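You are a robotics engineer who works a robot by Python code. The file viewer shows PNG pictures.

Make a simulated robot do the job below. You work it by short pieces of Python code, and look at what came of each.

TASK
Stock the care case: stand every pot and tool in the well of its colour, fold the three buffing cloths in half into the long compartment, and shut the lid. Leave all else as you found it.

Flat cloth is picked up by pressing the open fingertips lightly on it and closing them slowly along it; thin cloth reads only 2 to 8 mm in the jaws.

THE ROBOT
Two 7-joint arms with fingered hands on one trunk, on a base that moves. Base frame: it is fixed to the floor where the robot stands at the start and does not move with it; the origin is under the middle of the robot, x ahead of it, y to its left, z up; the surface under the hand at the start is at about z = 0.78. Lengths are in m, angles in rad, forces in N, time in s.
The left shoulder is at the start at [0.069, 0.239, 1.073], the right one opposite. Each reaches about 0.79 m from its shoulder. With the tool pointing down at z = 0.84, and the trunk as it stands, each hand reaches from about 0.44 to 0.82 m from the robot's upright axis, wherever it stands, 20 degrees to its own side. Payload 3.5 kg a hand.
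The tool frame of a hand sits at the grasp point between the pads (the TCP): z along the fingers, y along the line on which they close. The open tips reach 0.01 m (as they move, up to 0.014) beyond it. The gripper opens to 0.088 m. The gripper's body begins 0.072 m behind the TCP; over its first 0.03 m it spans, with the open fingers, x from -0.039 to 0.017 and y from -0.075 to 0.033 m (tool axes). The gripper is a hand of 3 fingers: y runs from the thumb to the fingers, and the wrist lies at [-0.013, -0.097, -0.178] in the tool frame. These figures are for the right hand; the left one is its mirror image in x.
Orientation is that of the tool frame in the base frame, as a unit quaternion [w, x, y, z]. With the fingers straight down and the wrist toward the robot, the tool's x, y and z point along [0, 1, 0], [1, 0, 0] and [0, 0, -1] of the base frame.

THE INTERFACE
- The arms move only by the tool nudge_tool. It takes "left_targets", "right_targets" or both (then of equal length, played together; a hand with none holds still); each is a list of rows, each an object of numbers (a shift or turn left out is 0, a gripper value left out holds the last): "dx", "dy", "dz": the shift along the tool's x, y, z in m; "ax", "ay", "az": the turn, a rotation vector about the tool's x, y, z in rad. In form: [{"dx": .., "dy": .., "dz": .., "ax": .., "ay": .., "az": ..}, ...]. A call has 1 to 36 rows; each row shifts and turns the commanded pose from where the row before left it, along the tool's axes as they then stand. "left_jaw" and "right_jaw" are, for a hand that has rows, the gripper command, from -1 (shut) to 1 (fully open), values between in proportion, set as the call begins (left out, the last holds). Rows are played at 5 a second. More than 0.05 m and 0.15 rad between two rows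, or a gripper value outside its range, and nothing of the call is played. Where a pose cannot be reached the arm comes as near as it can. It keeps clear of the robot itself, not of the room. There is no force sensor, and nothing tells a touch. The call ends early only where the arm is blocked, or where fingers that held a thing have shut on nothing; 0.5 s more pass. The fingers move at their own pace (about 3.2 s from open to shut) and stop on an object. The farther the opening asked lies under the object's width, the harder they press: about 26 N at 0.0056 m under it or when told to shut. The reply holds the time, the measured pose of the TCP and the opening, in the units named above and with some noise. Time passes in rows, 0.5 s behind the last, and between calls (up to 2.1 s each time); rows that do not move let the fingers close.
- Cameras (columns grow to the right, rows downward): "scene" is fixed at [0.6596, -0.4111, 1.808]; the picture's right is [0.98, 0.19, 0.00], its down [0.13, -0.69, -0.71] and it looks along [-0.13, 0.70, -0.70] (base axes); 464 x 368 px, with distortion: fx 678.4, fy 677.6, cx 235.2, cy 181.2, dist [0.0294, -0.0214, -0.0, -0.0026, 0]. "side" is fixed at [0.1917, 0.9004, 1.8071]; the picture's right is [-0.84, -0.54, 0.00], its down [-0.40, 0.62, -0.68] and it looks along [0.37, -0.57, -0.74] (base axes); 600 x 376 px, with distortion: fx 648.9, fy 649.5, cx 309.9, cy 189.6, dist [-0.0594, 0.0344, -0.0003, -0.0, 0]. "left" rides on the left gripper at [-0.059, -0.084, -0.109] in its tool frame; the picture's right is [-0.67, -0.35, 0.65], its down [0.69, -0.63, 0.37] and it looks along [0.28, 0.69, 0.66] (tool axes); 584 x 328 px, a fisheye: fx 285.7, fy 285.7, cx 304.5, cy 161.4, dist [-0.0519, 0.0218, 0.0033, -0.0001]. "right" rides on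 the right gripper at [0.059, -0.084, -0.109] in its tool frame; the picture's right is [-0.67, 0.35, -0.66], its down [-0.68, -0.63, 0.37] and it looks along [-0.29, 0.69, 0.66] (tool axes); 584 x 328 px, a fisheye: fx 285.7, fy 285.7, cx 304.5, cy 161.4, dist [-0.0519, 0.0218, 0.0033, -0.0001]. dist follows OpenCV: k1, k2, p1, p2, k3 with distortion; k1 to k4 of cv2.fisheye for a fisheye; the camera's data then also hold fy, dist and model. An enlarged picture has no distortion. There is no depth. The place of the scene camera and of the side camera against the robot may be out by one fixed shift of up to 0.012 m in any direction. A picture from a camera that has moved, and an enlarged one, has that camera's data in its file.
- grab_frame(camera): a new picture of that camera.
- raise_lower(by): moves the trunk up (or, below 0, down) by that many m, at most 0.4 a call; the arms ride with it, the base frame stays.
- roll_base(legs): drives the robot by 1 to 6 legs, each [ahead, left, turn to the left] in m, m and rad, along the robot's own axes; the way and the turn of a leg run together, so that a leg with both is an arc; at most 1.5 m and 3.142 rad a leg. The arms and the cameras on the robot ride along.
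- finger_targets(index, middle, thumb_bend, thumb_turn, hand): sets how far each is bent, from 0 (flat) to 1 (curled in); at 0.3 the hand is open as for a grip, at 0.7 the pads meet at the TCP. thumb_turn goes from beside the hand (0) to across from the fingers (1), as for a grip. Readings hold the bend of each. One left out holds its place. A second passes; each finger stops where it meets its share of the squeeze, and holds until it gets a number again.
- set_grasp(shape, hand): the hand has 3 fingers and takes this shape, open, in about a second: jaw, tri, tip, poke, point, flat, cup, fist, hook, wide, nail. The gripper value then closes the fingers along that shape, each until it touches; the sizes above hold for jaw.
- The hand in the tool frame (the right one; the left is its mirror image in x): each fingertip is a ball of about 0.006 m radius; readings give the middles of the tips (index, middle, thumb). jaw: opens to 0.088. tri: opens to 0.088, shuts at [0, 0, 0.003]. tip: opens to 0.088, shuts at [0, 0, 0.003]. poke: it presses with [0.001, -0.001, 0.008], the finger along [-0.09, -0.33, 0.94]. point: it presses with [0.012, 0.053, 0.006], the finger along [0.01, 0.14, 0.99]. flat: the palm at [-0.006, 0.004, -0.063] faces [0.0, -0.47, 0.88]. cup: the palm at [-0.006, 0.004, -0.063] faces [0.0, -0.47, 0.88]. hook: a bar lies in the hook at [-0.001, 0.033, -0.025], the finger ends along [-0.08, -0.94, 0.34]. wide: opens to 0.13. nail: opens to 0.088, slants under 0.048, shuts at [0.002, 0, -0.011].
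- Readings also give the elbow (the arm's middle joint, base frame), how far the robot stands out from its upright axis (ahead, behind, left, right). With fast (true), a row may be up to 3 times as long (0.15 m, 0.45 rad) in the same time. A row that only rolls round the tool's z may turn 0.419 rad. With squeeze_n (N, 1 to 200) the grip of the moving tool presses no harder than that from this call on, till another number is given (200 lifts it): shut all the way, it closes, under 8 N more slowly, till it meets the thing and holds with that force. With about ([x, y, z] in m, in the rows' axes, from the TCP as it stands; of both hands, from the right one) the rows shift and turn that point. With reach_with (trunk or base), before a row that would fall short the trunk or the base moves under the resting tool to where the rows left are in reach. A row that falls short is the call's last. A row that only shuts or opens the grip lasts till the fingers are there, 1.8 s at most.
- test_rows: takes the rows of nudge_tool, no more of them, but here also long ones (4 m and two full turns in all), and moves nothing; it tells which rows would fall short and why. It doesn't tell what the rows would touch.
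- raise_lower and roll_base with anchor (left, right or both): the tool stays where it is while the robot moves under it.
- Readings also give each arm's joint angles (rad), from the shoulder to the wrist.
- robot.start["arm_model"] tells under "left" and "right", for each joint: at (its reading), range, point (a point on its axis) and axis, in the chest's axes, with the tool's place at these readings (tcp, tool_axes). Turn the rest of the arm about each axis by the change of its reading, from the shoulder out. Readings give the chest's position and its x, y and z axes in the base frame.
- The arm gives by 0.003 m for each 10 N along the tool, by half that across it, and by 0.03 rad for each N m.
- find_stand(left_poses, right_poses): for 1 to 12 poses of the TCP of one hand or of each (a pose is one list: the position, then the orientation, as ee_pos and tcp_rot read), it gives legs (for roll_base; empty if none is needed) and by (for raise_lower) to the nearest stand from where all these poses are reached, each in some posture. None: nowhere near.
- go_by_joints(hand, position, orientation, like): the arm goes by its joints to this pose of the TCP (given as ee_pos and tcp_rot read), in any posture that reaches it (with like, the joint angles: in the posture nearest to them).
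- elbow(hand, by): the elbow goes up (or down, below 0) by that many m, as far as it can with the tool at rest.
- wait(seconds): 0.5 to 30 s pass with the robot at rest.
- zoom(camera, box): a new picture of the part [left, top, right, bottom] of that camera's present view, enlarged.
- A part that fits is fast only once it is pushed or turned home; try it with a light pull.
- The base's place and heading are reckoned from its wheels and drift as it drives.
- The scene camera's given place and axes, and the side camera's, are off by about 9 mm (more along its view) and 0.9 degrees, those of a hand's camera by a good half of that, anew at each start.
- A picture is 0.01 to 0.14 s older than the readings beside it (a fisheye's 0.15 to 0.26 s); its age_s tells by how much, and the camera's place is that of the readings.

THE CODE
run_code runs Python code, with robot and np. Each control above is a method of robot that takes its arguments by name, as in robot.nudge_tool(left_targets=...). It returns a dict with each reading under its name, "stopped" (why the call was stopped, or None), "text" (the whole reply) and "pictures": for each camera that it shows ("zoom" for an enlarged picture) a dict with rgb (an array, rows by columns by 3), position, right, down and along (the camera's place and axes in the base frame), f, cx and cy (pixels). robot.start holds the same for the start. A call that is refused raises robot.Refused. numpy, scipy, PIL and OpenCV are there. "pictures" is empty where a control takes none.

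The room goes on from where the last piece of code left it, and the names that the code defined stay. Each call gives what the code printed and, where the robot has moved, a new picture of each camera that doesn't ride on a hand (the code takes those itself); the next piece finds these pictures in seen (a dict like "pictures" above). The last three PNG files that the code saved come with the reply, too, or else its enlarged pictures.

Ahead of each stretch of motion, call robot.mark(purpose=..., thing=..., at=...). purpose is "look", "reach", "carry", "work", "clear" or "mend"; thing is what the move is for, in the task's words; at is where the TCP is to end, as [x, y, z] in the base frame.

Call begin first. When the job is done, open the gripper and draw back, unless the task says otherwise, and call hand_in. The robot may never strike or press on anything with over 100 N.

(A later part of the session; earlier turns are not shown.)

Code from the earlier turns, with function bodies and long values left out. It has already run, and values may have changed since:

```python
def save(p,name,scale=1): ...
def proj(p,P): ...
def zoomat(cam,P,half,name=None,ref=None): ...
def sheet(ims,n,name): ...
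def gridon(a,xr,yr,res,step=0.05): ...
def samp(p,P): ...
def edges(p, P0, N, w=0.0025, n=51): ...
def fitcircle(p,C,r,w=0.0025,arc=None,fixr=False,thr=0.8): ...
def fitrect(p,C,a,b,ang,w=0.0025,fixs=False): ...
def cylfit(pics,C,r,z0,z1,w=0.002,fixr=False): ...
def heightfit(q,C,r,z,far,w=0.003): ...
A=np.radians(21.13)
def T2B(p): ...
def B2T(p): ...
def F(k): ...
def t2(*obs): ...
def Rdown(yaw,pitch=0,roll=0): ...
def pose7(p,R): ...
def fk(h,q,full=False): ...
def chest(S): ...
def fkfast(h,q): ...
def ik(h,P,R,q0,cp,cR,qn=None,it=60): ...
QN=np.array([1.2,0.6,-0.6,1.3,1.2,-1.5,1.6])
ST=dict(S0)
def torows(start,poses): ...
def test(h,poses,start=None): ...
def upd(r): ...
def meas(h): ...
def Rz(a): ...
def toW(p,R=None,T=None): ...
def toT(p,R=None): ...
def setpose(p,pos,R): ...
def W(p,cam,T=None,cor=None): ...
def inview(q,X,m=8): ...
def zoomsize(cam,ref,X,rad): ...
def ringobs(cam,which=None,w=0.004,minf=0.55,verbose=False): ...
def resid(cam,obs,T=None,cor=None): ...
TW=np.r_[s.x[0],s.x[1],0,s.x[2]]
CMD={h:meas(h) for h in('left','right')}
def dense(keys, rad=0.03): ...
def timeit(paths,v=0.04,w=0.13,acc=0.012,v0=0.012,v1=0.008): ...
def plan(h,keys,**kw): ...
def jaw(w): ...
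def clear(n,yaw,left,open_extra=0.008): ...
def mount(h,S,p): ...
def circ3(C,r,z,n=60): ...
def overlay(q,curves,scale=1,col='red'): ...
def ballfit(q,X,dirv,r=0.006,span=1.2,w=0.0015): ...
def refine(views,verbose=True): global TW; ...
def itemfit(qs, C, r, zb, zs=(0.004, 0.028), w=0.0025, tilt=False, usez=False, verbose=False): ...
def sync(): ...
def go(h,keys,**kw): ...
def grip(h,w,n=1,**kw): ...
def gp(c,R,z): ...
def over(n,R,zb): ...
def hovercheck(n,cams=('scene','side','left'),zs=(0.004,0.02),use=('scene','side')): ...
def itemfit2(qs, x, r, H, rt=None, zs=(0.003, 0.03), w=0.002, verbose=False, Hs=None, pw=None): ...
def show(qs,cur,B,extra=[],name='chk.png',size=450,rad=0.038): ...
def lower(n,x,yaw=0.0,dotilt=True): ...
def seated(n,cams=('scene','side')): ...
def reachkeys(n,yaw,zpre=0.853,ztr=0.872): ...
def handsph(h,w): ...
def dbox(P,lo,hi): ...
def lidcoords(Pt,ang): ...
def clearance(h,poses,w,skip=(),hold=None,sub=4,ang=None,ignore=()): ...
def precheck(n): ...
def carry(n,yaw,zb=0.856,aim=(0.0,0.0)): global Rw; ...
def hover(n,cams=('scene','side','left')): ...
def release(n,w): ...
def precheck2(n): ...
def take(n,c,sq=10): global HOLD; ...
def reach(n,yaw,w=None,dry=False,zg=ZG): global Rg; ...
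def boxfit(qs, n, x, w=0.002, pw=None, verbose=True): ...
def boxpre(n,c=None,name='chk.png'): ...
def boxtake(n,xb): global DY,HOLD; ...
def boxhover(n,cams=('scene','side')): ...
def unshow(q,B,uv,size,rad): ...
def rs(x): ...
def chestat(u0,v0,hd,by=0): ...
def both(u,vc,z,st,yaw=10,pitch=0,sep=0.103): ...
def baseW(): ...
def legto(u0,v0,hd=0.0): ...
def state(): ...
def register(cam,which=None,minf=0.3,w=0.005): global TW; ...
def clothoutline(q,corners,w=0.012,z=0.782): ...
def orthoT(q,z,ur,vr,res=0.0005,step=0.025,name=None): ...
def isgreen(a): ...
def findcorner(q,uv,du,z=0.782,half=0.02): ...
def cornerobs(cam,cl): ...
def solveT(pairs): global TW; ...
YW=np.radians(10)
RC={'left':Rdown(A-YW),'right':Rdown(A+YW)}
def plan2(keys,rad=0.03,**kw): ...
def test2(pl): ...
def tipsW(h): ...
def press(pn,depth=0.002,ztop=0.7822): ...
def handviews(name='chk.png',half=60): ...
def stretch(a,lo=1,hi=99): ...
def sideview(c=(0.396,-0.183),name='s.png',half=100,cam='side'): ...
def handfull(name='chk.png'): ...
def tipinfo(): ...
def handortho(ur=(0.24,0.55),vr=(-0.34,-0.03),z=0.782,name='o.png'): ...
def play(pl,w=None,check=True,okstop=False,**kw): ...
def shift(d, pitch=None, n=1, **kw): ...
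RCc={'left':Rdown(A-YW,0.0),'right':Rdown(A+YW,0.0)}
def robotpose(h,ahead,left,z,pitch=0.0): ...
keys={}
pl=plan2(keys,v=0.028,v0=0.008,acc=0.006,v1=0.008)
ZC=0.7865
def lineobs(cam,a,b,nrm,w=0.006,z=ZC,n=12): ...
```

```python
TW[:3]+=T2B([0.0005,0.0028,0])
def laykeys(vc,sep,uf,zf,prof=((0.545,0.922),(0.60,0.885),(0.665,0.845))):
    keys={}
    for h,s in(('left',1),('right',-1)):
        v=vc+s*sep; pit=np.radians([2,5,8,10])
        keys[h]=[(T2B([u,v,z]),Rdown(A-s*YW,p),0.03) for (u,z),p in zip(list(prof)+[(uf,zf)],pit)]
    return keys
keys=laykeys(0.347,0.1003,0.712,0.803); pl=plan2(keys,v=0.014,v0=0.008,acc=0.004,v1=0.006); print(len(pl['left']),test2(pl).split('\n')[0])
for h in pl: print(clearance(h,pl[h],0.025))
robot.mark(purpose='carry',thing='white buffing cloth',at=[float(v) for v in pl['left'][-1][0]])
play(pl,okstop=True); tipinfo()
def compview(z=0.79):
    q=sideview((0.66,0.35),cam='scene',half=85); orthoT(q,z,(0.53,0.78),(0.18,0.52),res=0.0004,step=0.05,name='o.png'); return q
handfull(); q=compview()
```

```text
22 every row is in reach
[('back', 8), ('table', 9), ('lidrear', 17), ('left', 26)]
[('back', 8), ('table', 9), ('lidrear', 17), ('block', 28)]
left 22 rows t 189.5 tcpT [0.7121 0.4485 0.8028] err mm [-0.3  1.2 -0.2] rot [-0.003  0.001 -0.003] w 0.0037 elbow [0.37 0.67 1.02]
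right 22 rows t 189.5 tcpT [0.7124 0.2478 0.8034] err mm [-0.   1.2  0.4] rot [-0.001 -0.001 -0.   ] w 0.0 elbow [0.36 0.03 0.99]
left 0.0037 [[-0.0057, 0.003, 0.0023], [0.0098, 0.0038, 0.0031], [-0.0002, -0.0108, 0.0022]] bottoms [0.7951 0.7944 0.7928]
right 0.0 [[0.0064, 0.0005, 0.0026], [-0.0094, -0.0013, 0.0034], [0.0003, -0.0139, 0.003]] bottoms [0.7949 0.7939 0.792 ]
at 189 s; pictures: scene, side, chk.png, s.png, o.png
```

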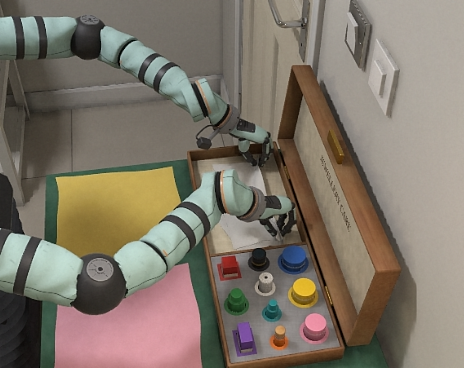

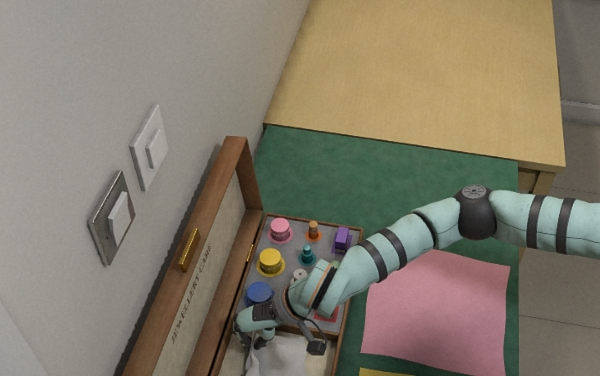

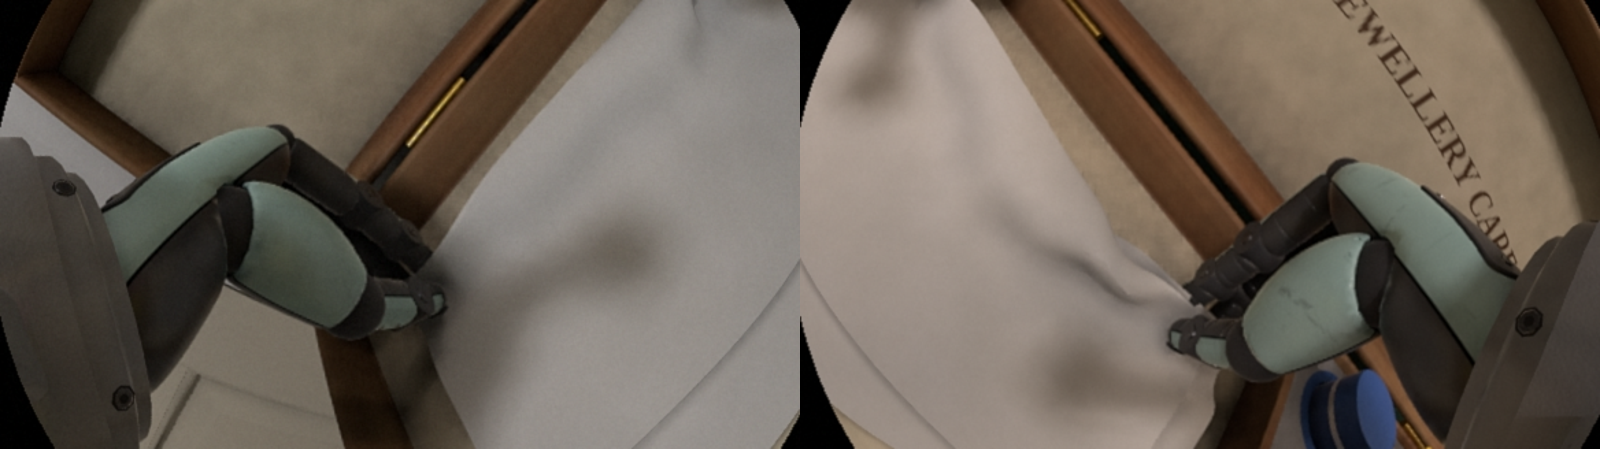

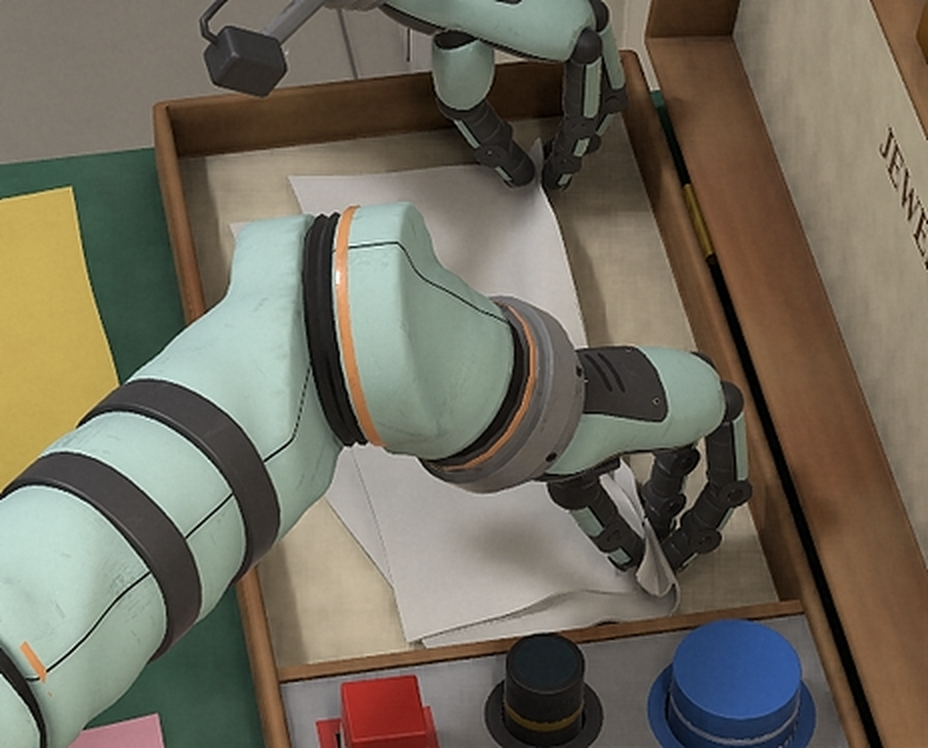

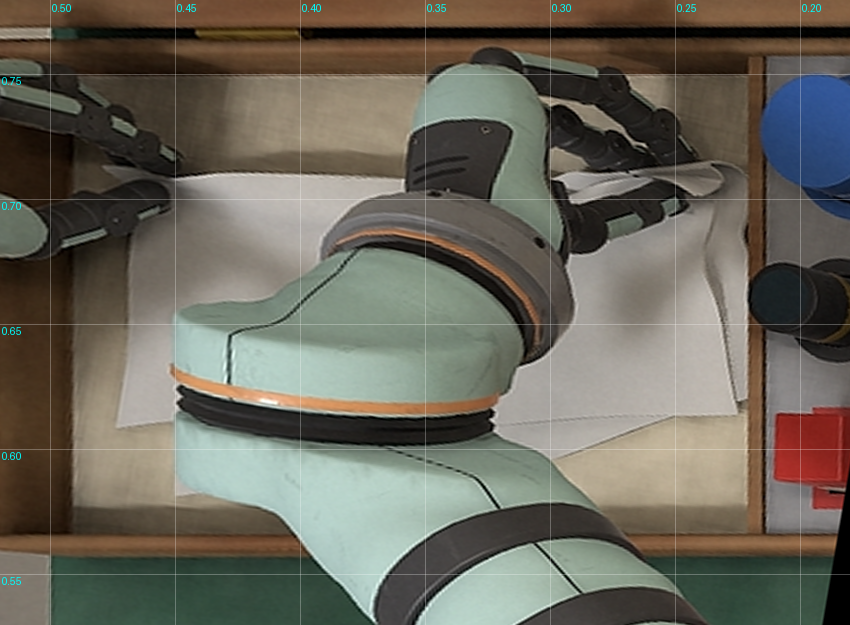

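```python
def letgo(w=0.028):
    sync(); pl={}
    for h in('left','right'):
        P,R=toW(*meas(h)); pl[h]=[toT(P+T2B([du,0,dz]),R) for du,dz in((0,0),(0,0.001),(0.001,0.003),(0.003,0.007),(0.005,0.012),(0.006,0.019),(0.004,0.03),(-0.004,0.048),(-0.02,0.066),(-0.045,0.078),(-0.075,0.082))]
        print(clearance(h,pl[h][3:],w))
    robot.mark(purpose='clear',thing=CUR+' buffing cloth',at=[float(v) for v in pl['left'][-1][0]])
    play(pl,w=w,okstop=True); tipinfo()
CUR='white'
letgo(); handfull(); q=compview()
```

```text
[('back', 5), ('table', 10), ('lidrear', 12), ('left', 26)]
[('back', 5), ('table', 11), ('lidrear', 12), ('block', 30)]
left 11 rows t 193.6 tcpT [0.6369 0.4479 0.885 ] err mm [-0.  -0.6  0.2] rot [-0. -0.  0.] w 0.0281 elbow [0.36 0.73 1.07]
right 11 rows t 193.6 tcpT [0.6364 0.248  0.8861] err mm [-1.  -0.2  0.7] rot [-0.001 -0.002 -0.   ] w 0.0283 elbow [ 0.35 -0.02  1.02]
left 0.0281 [[-0.0052, 0.0193, 0.0029], [0.0104, 0.02, 0.0022], [0.0002, -0.0204, 0.0028]] bottoms [0.8795 0.8803 0.8727]
right 0.0283 [[0.0044, 0.0195, 0.003], [-0.0087, 0.02, 0.0034], [0.0009, -0.0199, 0.0021]] bottoms [0.8806 0.8803 0.8746]
at 194 s; pictures: scene, side, chk.png, s.png, o.png
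```

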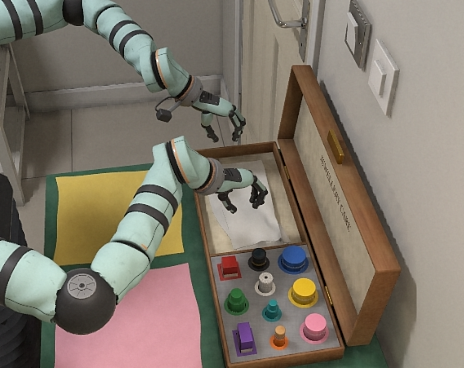

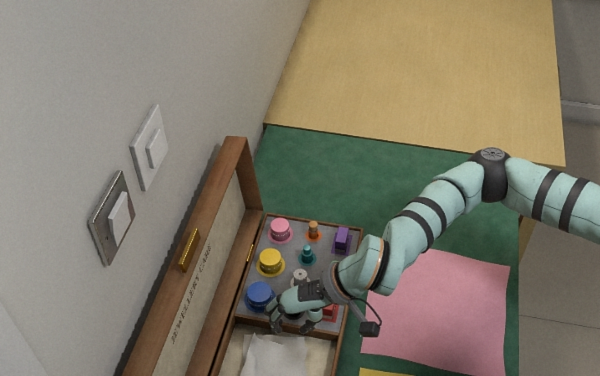

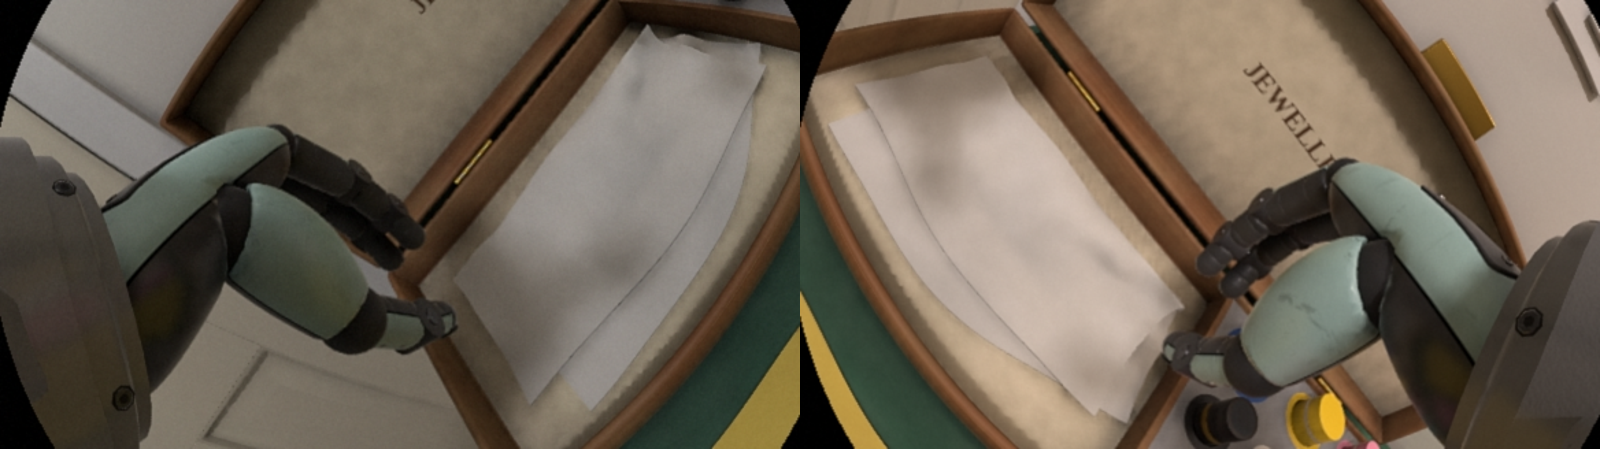

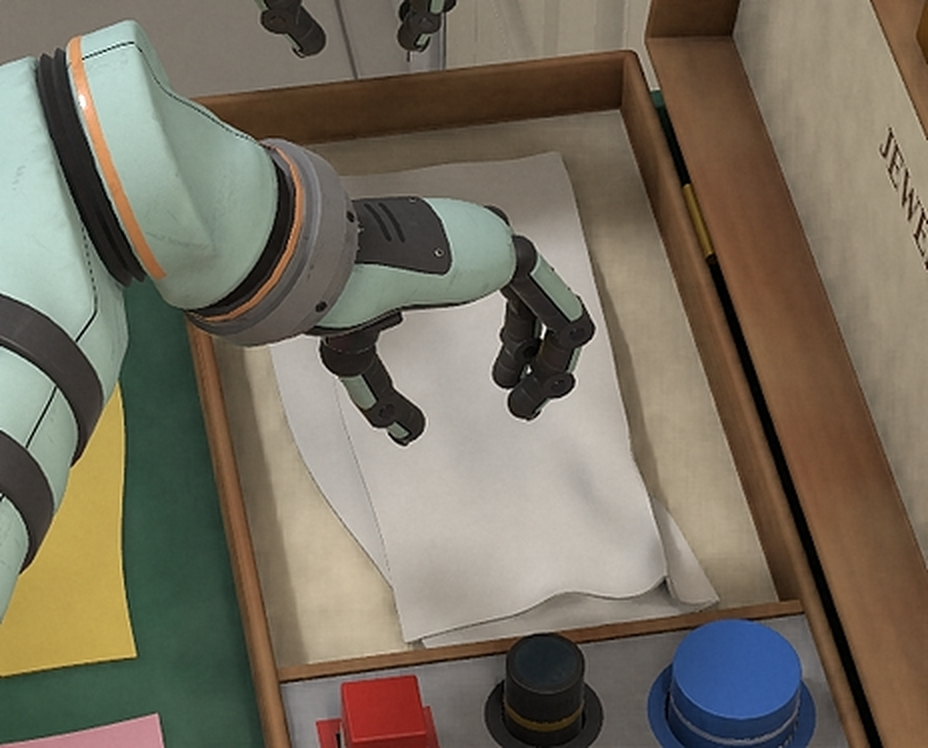

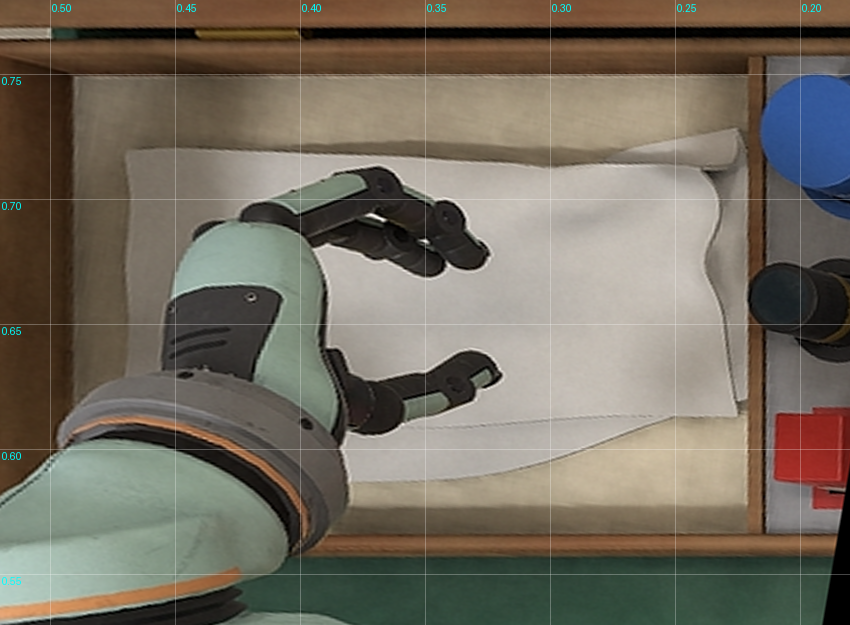

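```python
def comportho(z=0.790,name='o.png'):
    ims=[]
    for h in('left','right'):
        ref=W(robot.grab_frame(camera=h)['pictures'][h],h); ur=(0.55,0.76); vr=(0.19,0.51); tiles=[]
        acc=None
        for vc in(0.25,0.35,0.45):
            for uc in(0.61,0.70):
                X=T2B([uc,vc,z])
                if not inview(ref,X,2): continue
                q=W(zoomsize(h,ref,X,0.075),h)
                us=np.arange(ur[1],ur[0],-0.0004); vs=np.arange(vr[1],vr[0],-0.0004); Uu,Vv=np.meshgrid(us,vs,indexing='ij')
                c,ok=samp(q,T2B(np.c_[Uu.ravel(),Vv.ravel(),np.full(Uu.size,z)])); c=c.reshape(Uu.shape+(3,)); ok=ok.reshape(Uu.shape)
                d=np.hypot(Uu-uc,Vv-vc)+(~ok)*9
                if acc is None: acc=c*ok[...,None]; best=d
                else: m=d<best; m&=ok; acc[m]=c[m]; best=np.minimum(best,d)
        if acc is not None: ims.append(gridon((255*(acc/255)**0.8).astype(np.uint8),ur,vr,0.0004,0.05))
    sheet(ims,2,name)
comportho()
ref=W(robot.grab_frame(camera='side')['pictures']['side'],'side'); save(zoomat('side',T2B([0.66,0.23,0.79]),60,ref=ref),'s.png',1.6)
```

```text
at 194 s; pictures: o.png, s.png
```

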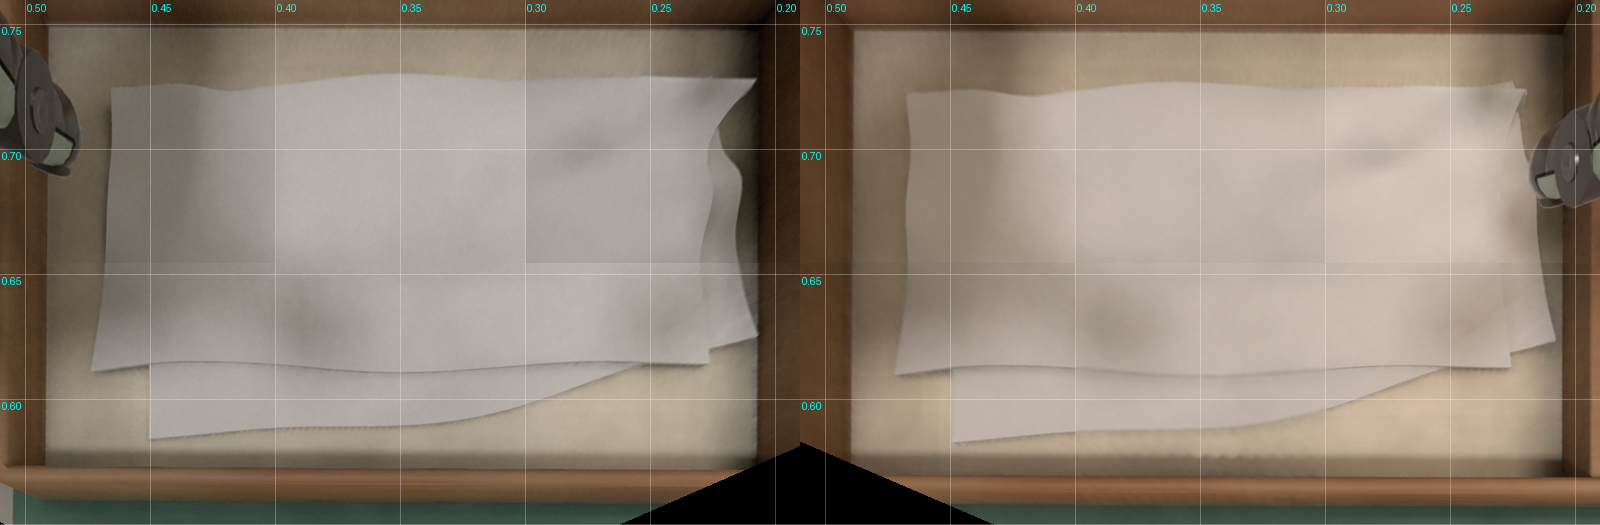

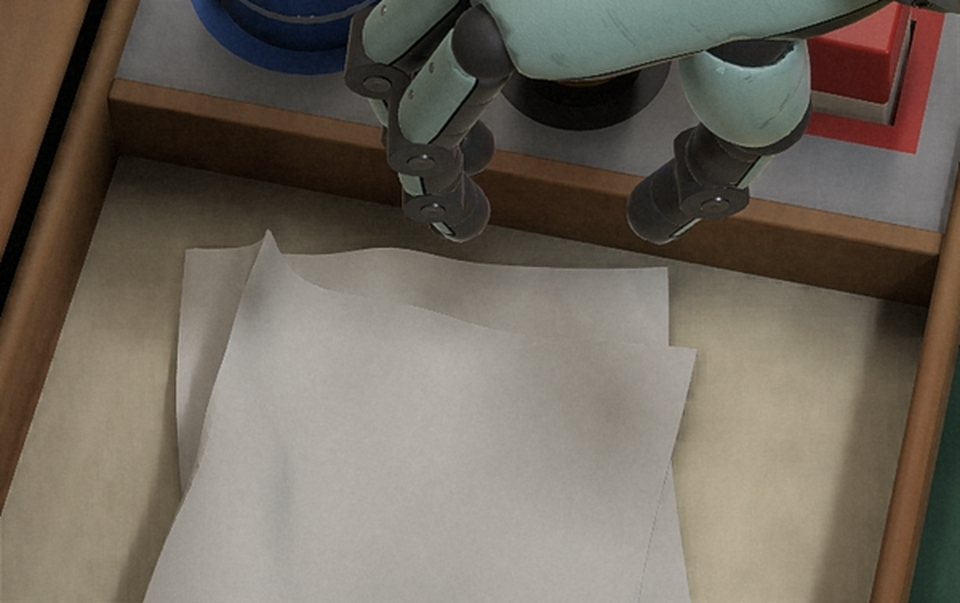

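```python
Rt=Rdown(A+np.radians(22),0.03); Pt=[0.6225,0.432,0.7972]
keys={'left':[(T2B([Pt[0],Pt[1],0.835]),Rt,0.02),(T2B(Pt),Rt)],'right':[(T2B([0.53,0.255,0.885]),Rdown(A+YW,0.08),0.03),(T2B([0.45,0.262,0.875]),Rdown(A+YW,0.02))]}
pl=plan2(keys,v=0.03,v1=0.004,acc=0.008); print(len(pl['left']),test2(pl).split('\n')[0],clearance('left',pl['left'],0.06))
robot.mark(purpose='work',thing='white buffing cloth',at=[float(v) for v in pl['left'][-1][0]])
play(pl,w={'left':0.06,'right':0.088},squeeze_n=25,okstop=True); tipinfo(); print(ST['left_bend'],tipsW('left'))
handviews(half=80); q=compview()
```

```text
10 every row is in reach [('table', 5), ('front', 11), ('left', 23), ('back', 77)]
left 10 rows t 196.7 tcpT [0.6221 0.4314 0.7981] err mm [-0.2 -0.7  0.9] rot [ 0.001 -0.003  0.004] w 0.0622 elbow [0.38 0.65 1.03]
right 10 rows t 196.7 tcpT [0.4506 0.2624 0.8744] err mm [ 0.4  0.6 -0.6] rot [ 0.002  0.003 -0.005] w 0.0877 elbow [ 0.33 -0.05  1.04]
left 0.0622 [[-0.0054, 0.0361, 0.0029], [0.0083, 0.0353, 0.0035], [0.0001, -0.0367, 0.0034]] bottoms [0.7904 0.7898 0.7875]
right 0.0877 [[0.0058, 0.0491, 0.0024], [-0.0099, 0.0494, 0.0034], [0.0003, -0.0497, 0.0016]] bottoms [0.867  0.8659 0.8659]
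[0.43, 0.43, 0.41, 0.99] [[0.6576 0.4401 0.7964]
 [0.6517 0.4525 0.7958]
 [0.5882 0.4177 0.7935]]
at 197 s; pictures: scene, side, chk.png, s.png, o.png
```

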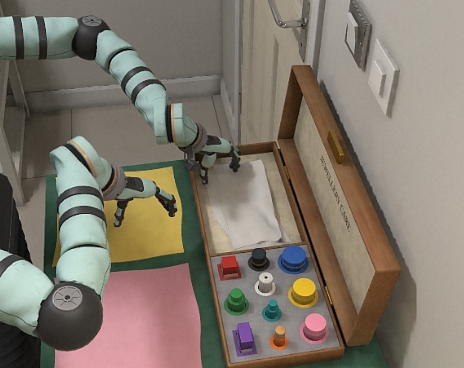

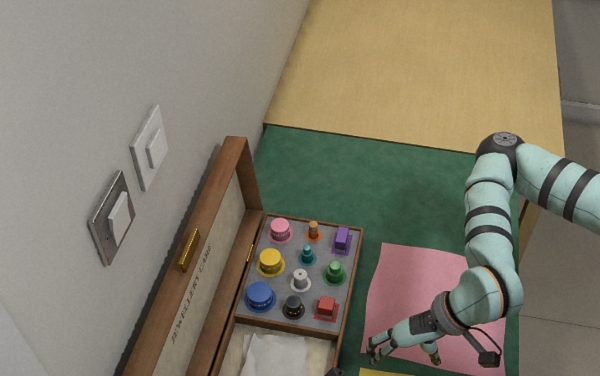

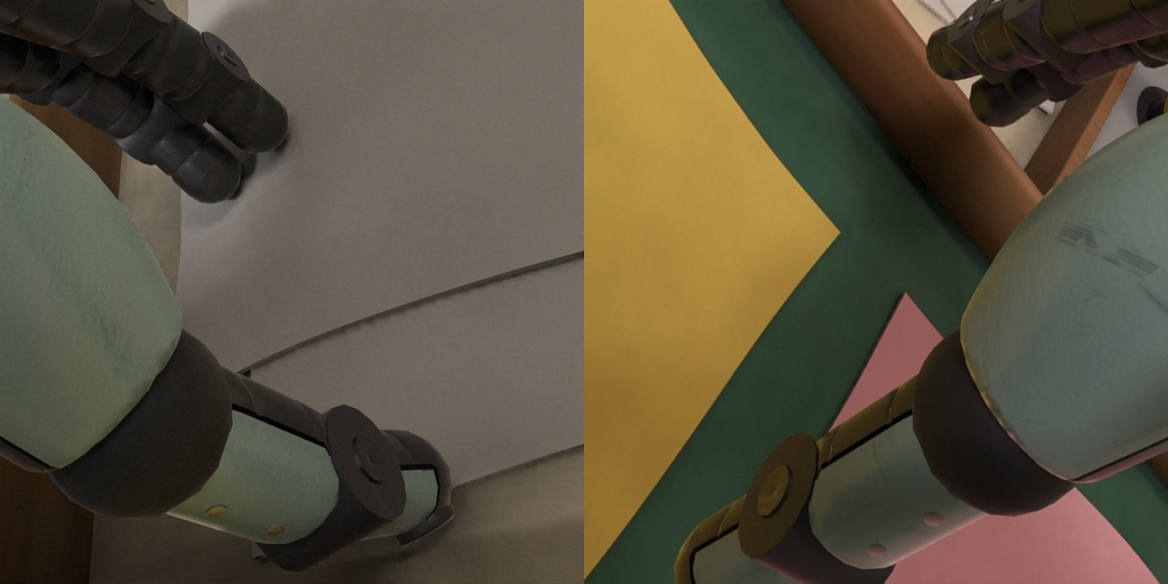

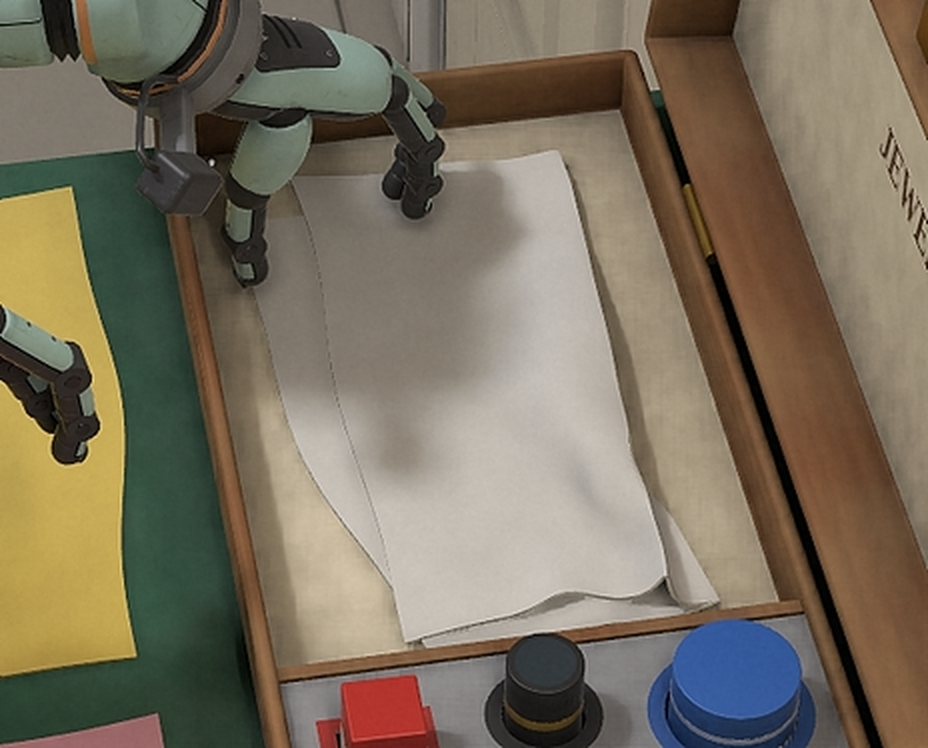

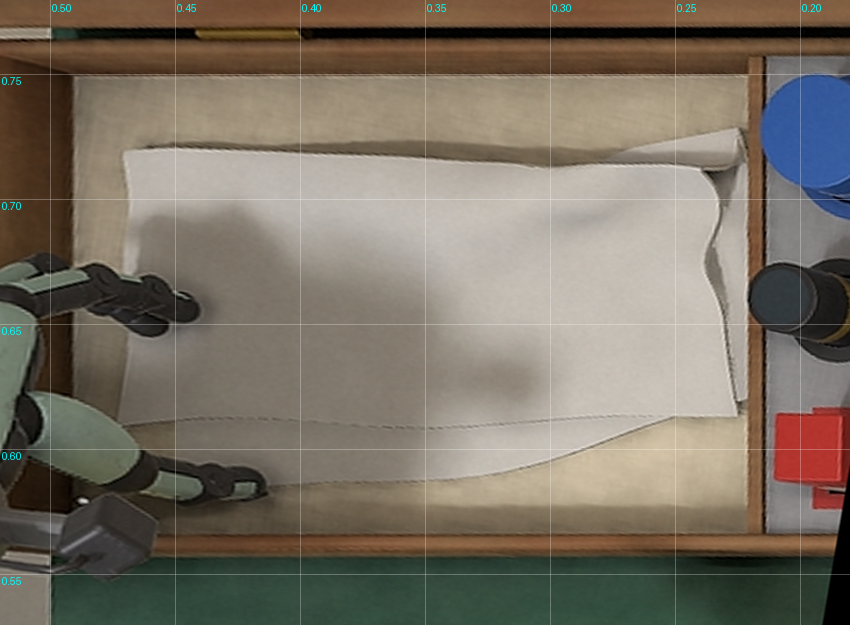

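```python
state(); tipinfo()
import inspect
compview(); comportho()
```

```text
base [-0.0166  0.3564] 0.0016 chest 1.0751 t 196.7
left [0.6221 0.4314 0.7981] yaw 22.2 w 0.0622 q [1.536, 0.592, -1.347, 1.438, 1.257, -1.723, 2.187] el [0.382 0.653 1.026]
right [0.4506 0.2624 0.8744] yaw 9.7 w 0.0877 q [1.368, 1.0, -1.093, 2.337, 1.386, -1.866, 2.019] el [ 0.332 -0.053  1.038]
left 0.0622 [[-0.0054, 0.0361, 0.0029], [0.0083, 0.0353, 0.0035], [0.0001, -0.0367, 0.0034]] bottoms [0.7904 0.7898 0.7875]
right 0.0877 [[0.0058, 0.0491, 0.0024], [-0.0099, 0.0494, 0.0034], [0.0003, -0.0497, 0.0016]] bottoms [0.867  0.8659 0.8659]
at 197 s; pictures: s.png, o.png
```

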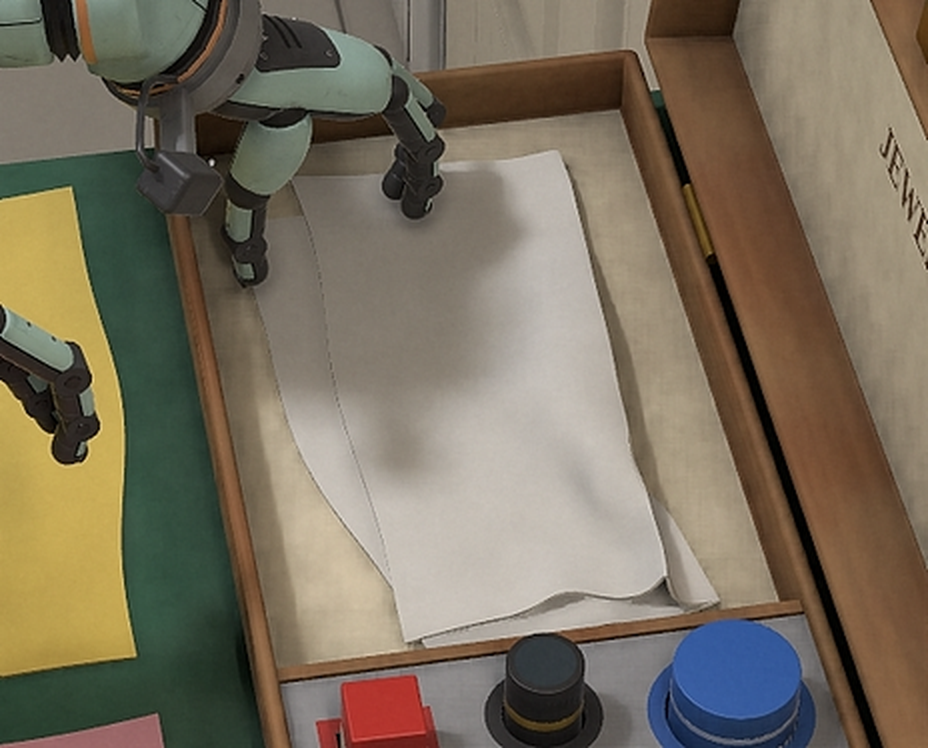

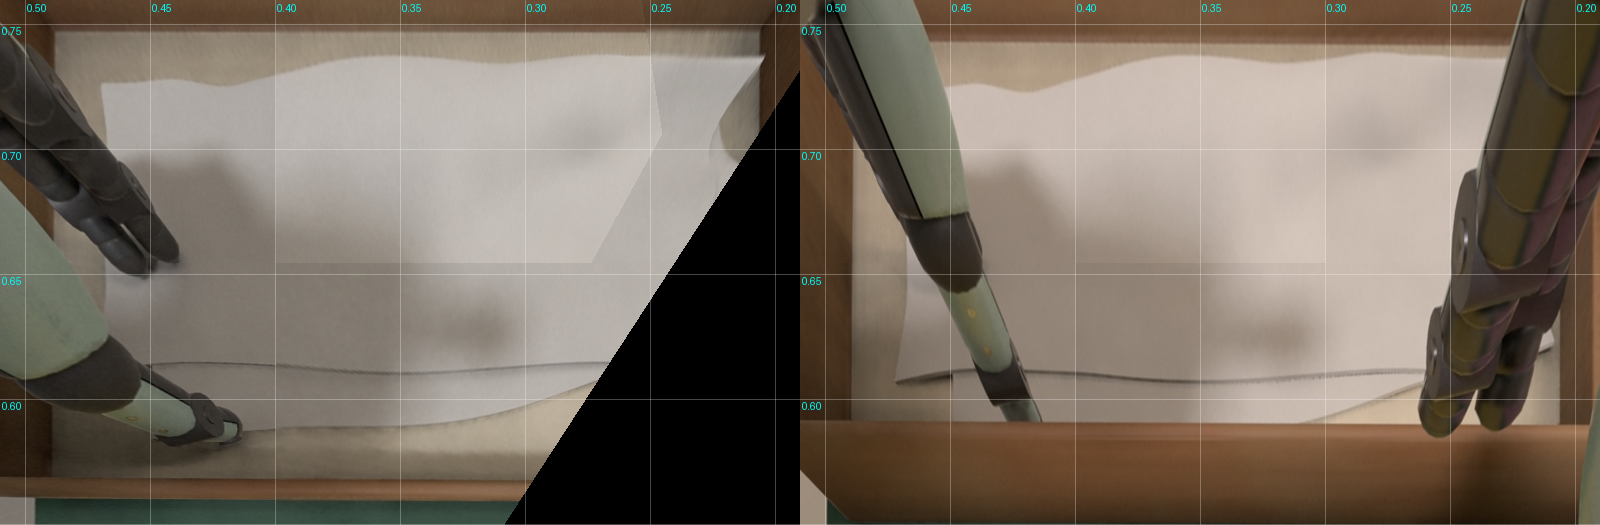

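```python
robot.mark(purpose='work',thing='white buffing cloth (even its edges)',at=[float(x) for x in toW(meas('left')[0])])
r=upd(robot.finger_targets(index=0.62,middle=0.62,hand='left')); tipinfo()
compview(); comportho()
```

```text
left 0.037 [[-0.0051, 0.0147, 0.0028], [0.0092, 0.0161, 0.0031], [0.0001, -0.0367, 0.0034]] bottoms [0.79   0.7897 0.7875]
right 0.0877 [[0.0058, 0.0491, 0.0024], [-0.0099, 0.0494, 0.0034], [0.0003, -0.0497, 0.0016]] bottoms [0.8669 0.8658 0.8658]
at 198 s; pictures: scene, side, s.png, o.png
```

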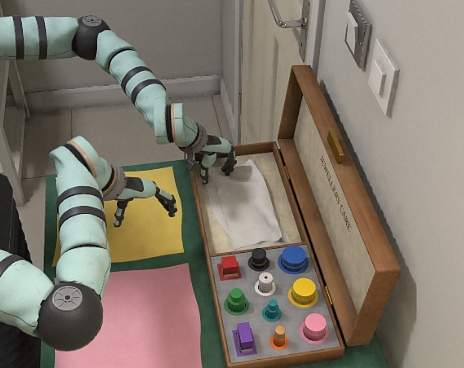

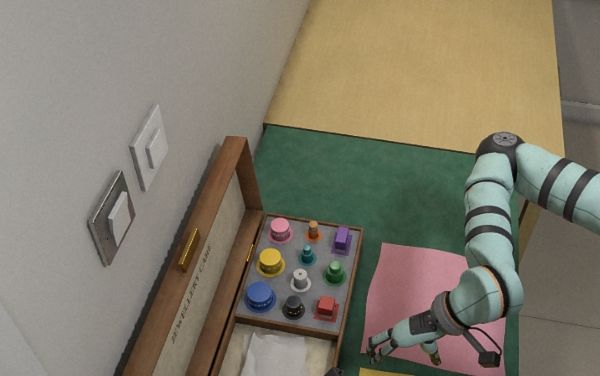

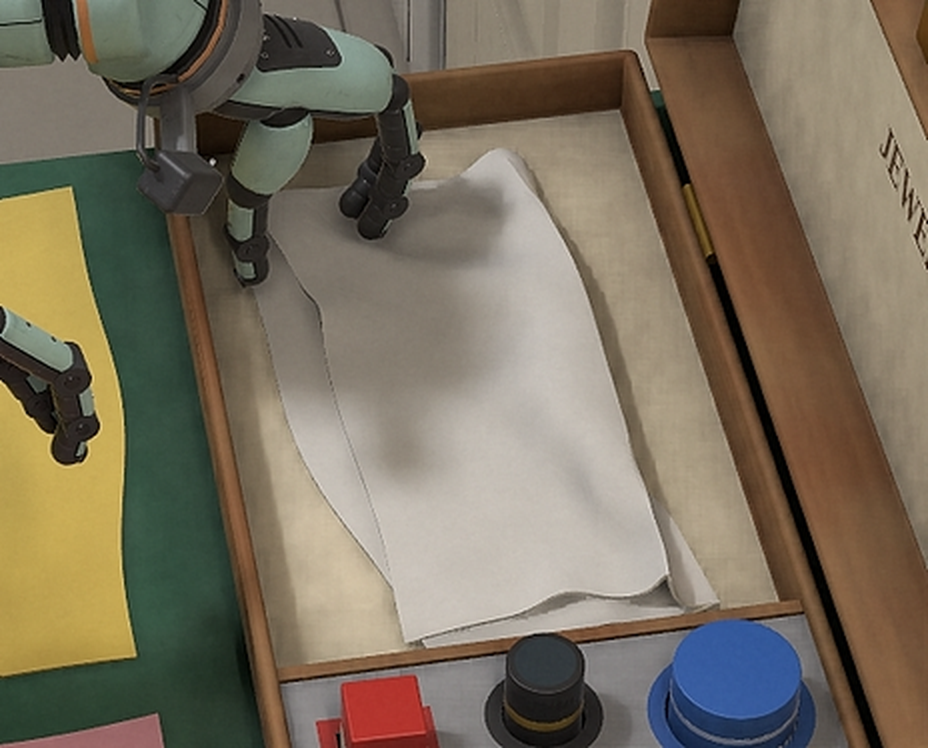

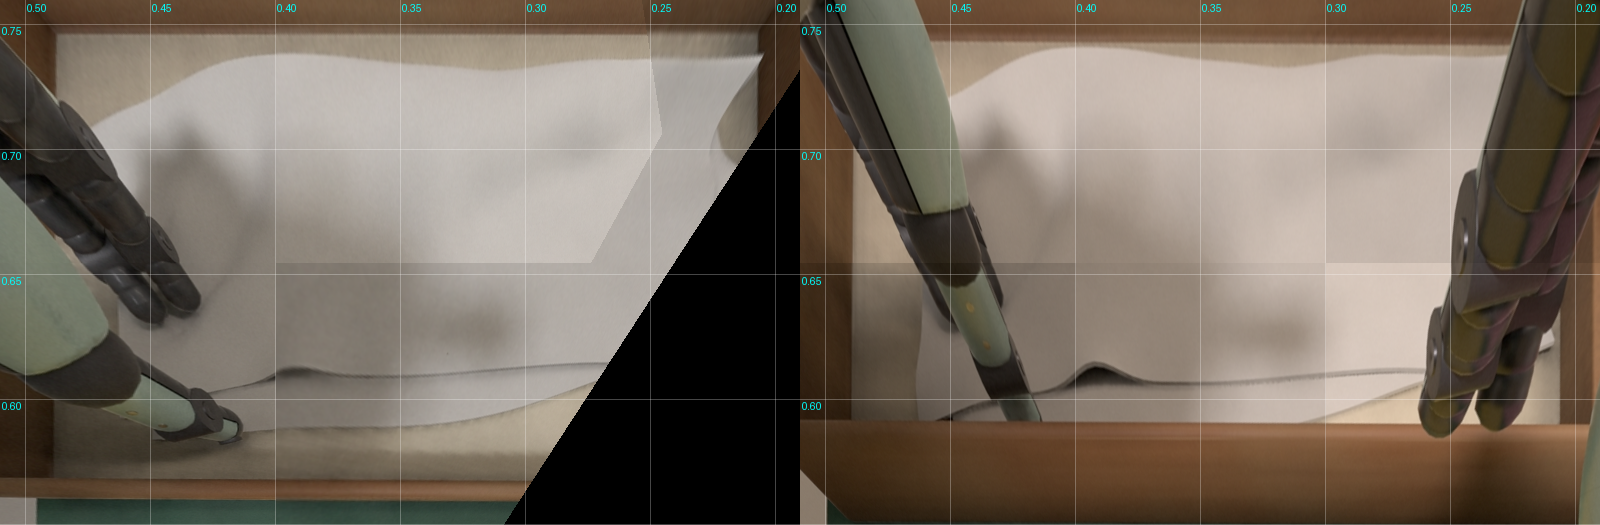

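```python
sync()
pn={'left':(0.3969,0.4694),'right':(0.3932,0.2694)}
P,R=toW(*meas('left'))
lift=[toT(P+[0,0,dz],R) for dz in (0.002,0.007,0.018,0.034)]
print(clearance('left',lift,0.062))
CM0=dict(CMD)
CMD['left']=lift[-1]
keys={'left':[(T2B([0.60,0.437,0.868]),Rdown(A+np.radians(17)),0.02),(T2B([0.47,0.46,0.868]),Rdown(A-np.radians(4)),0.03),(T2B([*pn['left'],0.83]),RC['left'],0.02),(T2B([*pn['left'],0.803]),RC['left'],0.02)],
      'right':[(T2B([0.445,0.263,0.870]),RC['right'],0.005),(T2B([0.41,0.267,0.85]),RC['right'],0.02),(T2B([*pn['right'],0.825]),RC['right'],0.01),(T2B([*pn['right'],0.803]),RC['right'],0.02)]}
hs=list(keys); pl=dict(zip(hs,timeit([dense([CMD[h]]+[toT(k[0],k[1])+tuple(k[2:]) for k in keys[h]],0.03) for h in hs],v=0.035,v0=0.018)))
for h in pl: print(h,len(pl[h]),clearance(h,pl[h],0.088))
sync()
print(robot.test_rows(left_targets=torows(CMD['left'],lift+pl['left']),right_targets=torows(CMD['right'],[CMD['right']]*4+pl['right']))['text'])
for h in hs:
    cp,cR=chest(ST)
    print(h,ik(h,*toT(T2B([*pn[h],0.79]),RC[h]),np.array(ST[h+'_joints']) if h+'_joints' in ST else QN[h],cp,cR,np.array([1.5,1,-1,2.2,1.4,-1.7,1.8])))
print(list(ST))
```

```text
[('table', 6), ('front', 10), ('left', 23), ('back', 77)]
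left 10 [('front', 12), ('table', 12), ('left', 31), ('back', 77)]
right 10 [('table', 12), ('front', 74), ('block', 97), ('red', 117)]
every row is in reach
left fingertips at the last pose, as now bent (base frame): [[0.211, 0.58, 0.799], [0.208, 0.594, 0.799], [0.159, 0.574, 0.799]]
right fingertips at the last pose, as now bent (base frame): [[0.305, 0.423, 0.801], [0.313, 0.411, 0.799], [0.223, 0.367, 0.802]]
Traceback (most recent call last):
  File "code102", line 16, in <module>
    print(h,ik(h,*toT(T2B([*pn[h],0.79]),RC[h]),np.array(ST[h+'_joints']) if h+'_joints' in ST else QN[h],cp,cR,np.array([1.5,1,-1,2.2,1.4,-1.7,1.8])))
                                                                                                    ~~^^^
IndexError: only integers, slices (`:`), ellipsis (`...`), numpy.newaxis (`None`) and integer or boolean arrays are valid indices
at 198 s; pictures: scene, side
```

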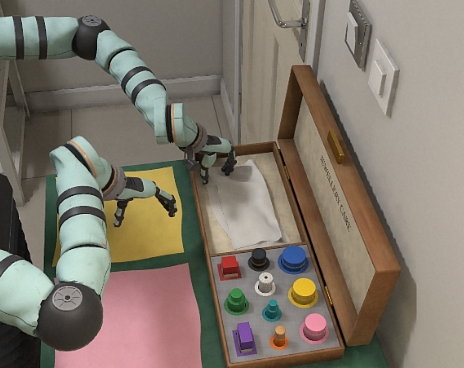

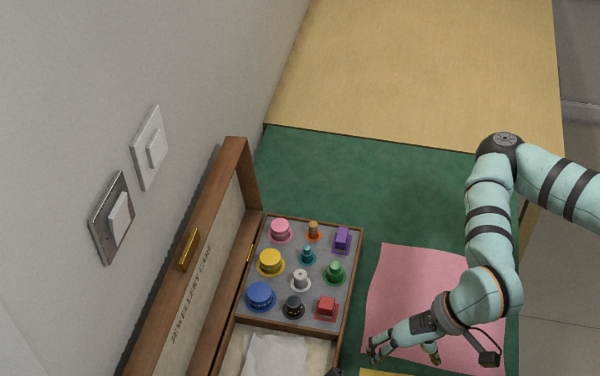

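```python
sync()
robot.mark(purpose='clear',thing='white buffing cloth',at=[float(x) for x in toW(lift[-1][0])])
play({'left':lift},okstop=True)
robot.mark(purpose='reach',thing='yellow buffing cloth',at=[float(x) for x in T2B([*pn['left'],0.79])])
pl=plan2(keys,v=0.035,v0=0.018)
play(pl,w=0.088,okstop=True); tipinfo(); state()
compview(); handortho((0.24,0.55),(0.22,0.53),name='h.png')
```

```text
left 4 rows t 199.7 tcpT [0.623  0.4327 0.8303] err mm [ 0.   1.4 -1.9] rot [ 0. -0. -0.] w 0.037 elbow [0.38 0.66 1.05]
left 10 rows t 202.1 tcpT [0.3968 0.4702 0.8036] err mm [-0.4  0.7  0.6] rot [-0.003  0.005  0.003] w 0.0867 elbow [0.32 0.78 1.02]
right 10 rows t 202.1 tcpT [0.3934 0.2701 0.8025] err mm [-0.1  0.7 -0.5] rot [-0.004 -0.003  0.002] w 0.0877 elbow [ 0.32 -0.04  0.98]
left 0.0867 [[-0.0046, 0.0493, 0.0022], [0.0087, 0.0503, 0.0032], [0.0006, -0.05, 0.0012]] bottoms [0.7951 0.7941 0.7967]
right 0.0877 [[0.0058, 0.0491, 0.0024], [-0.0099, 0.0494, 0.0034], [0.0003, -0.0497, 0.0016]] bottoms [0.7941 0.7932 0.7949]
base [-0.0166  0.3563] 0.0016 chest 1.0757 t 202.1
left [0.3968 0.4702 0.8036] yaw -9.8 w 0.0867 q [1.321, 1.031, -1.372, 2.459, 1.114, -1.782, 2.175] el [0.318 0.783 1.024]
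right [0.3934 0.2701 0.8025] yaw 10.1 w 0.0877 q [1.22, 0.911, -1.26, 2.436, 1.166, -1.958, 2.197] el [ 0.323 -0.045  0.985]
at 202 s; pictures: scene, side, s.png, o.png, h.png
```

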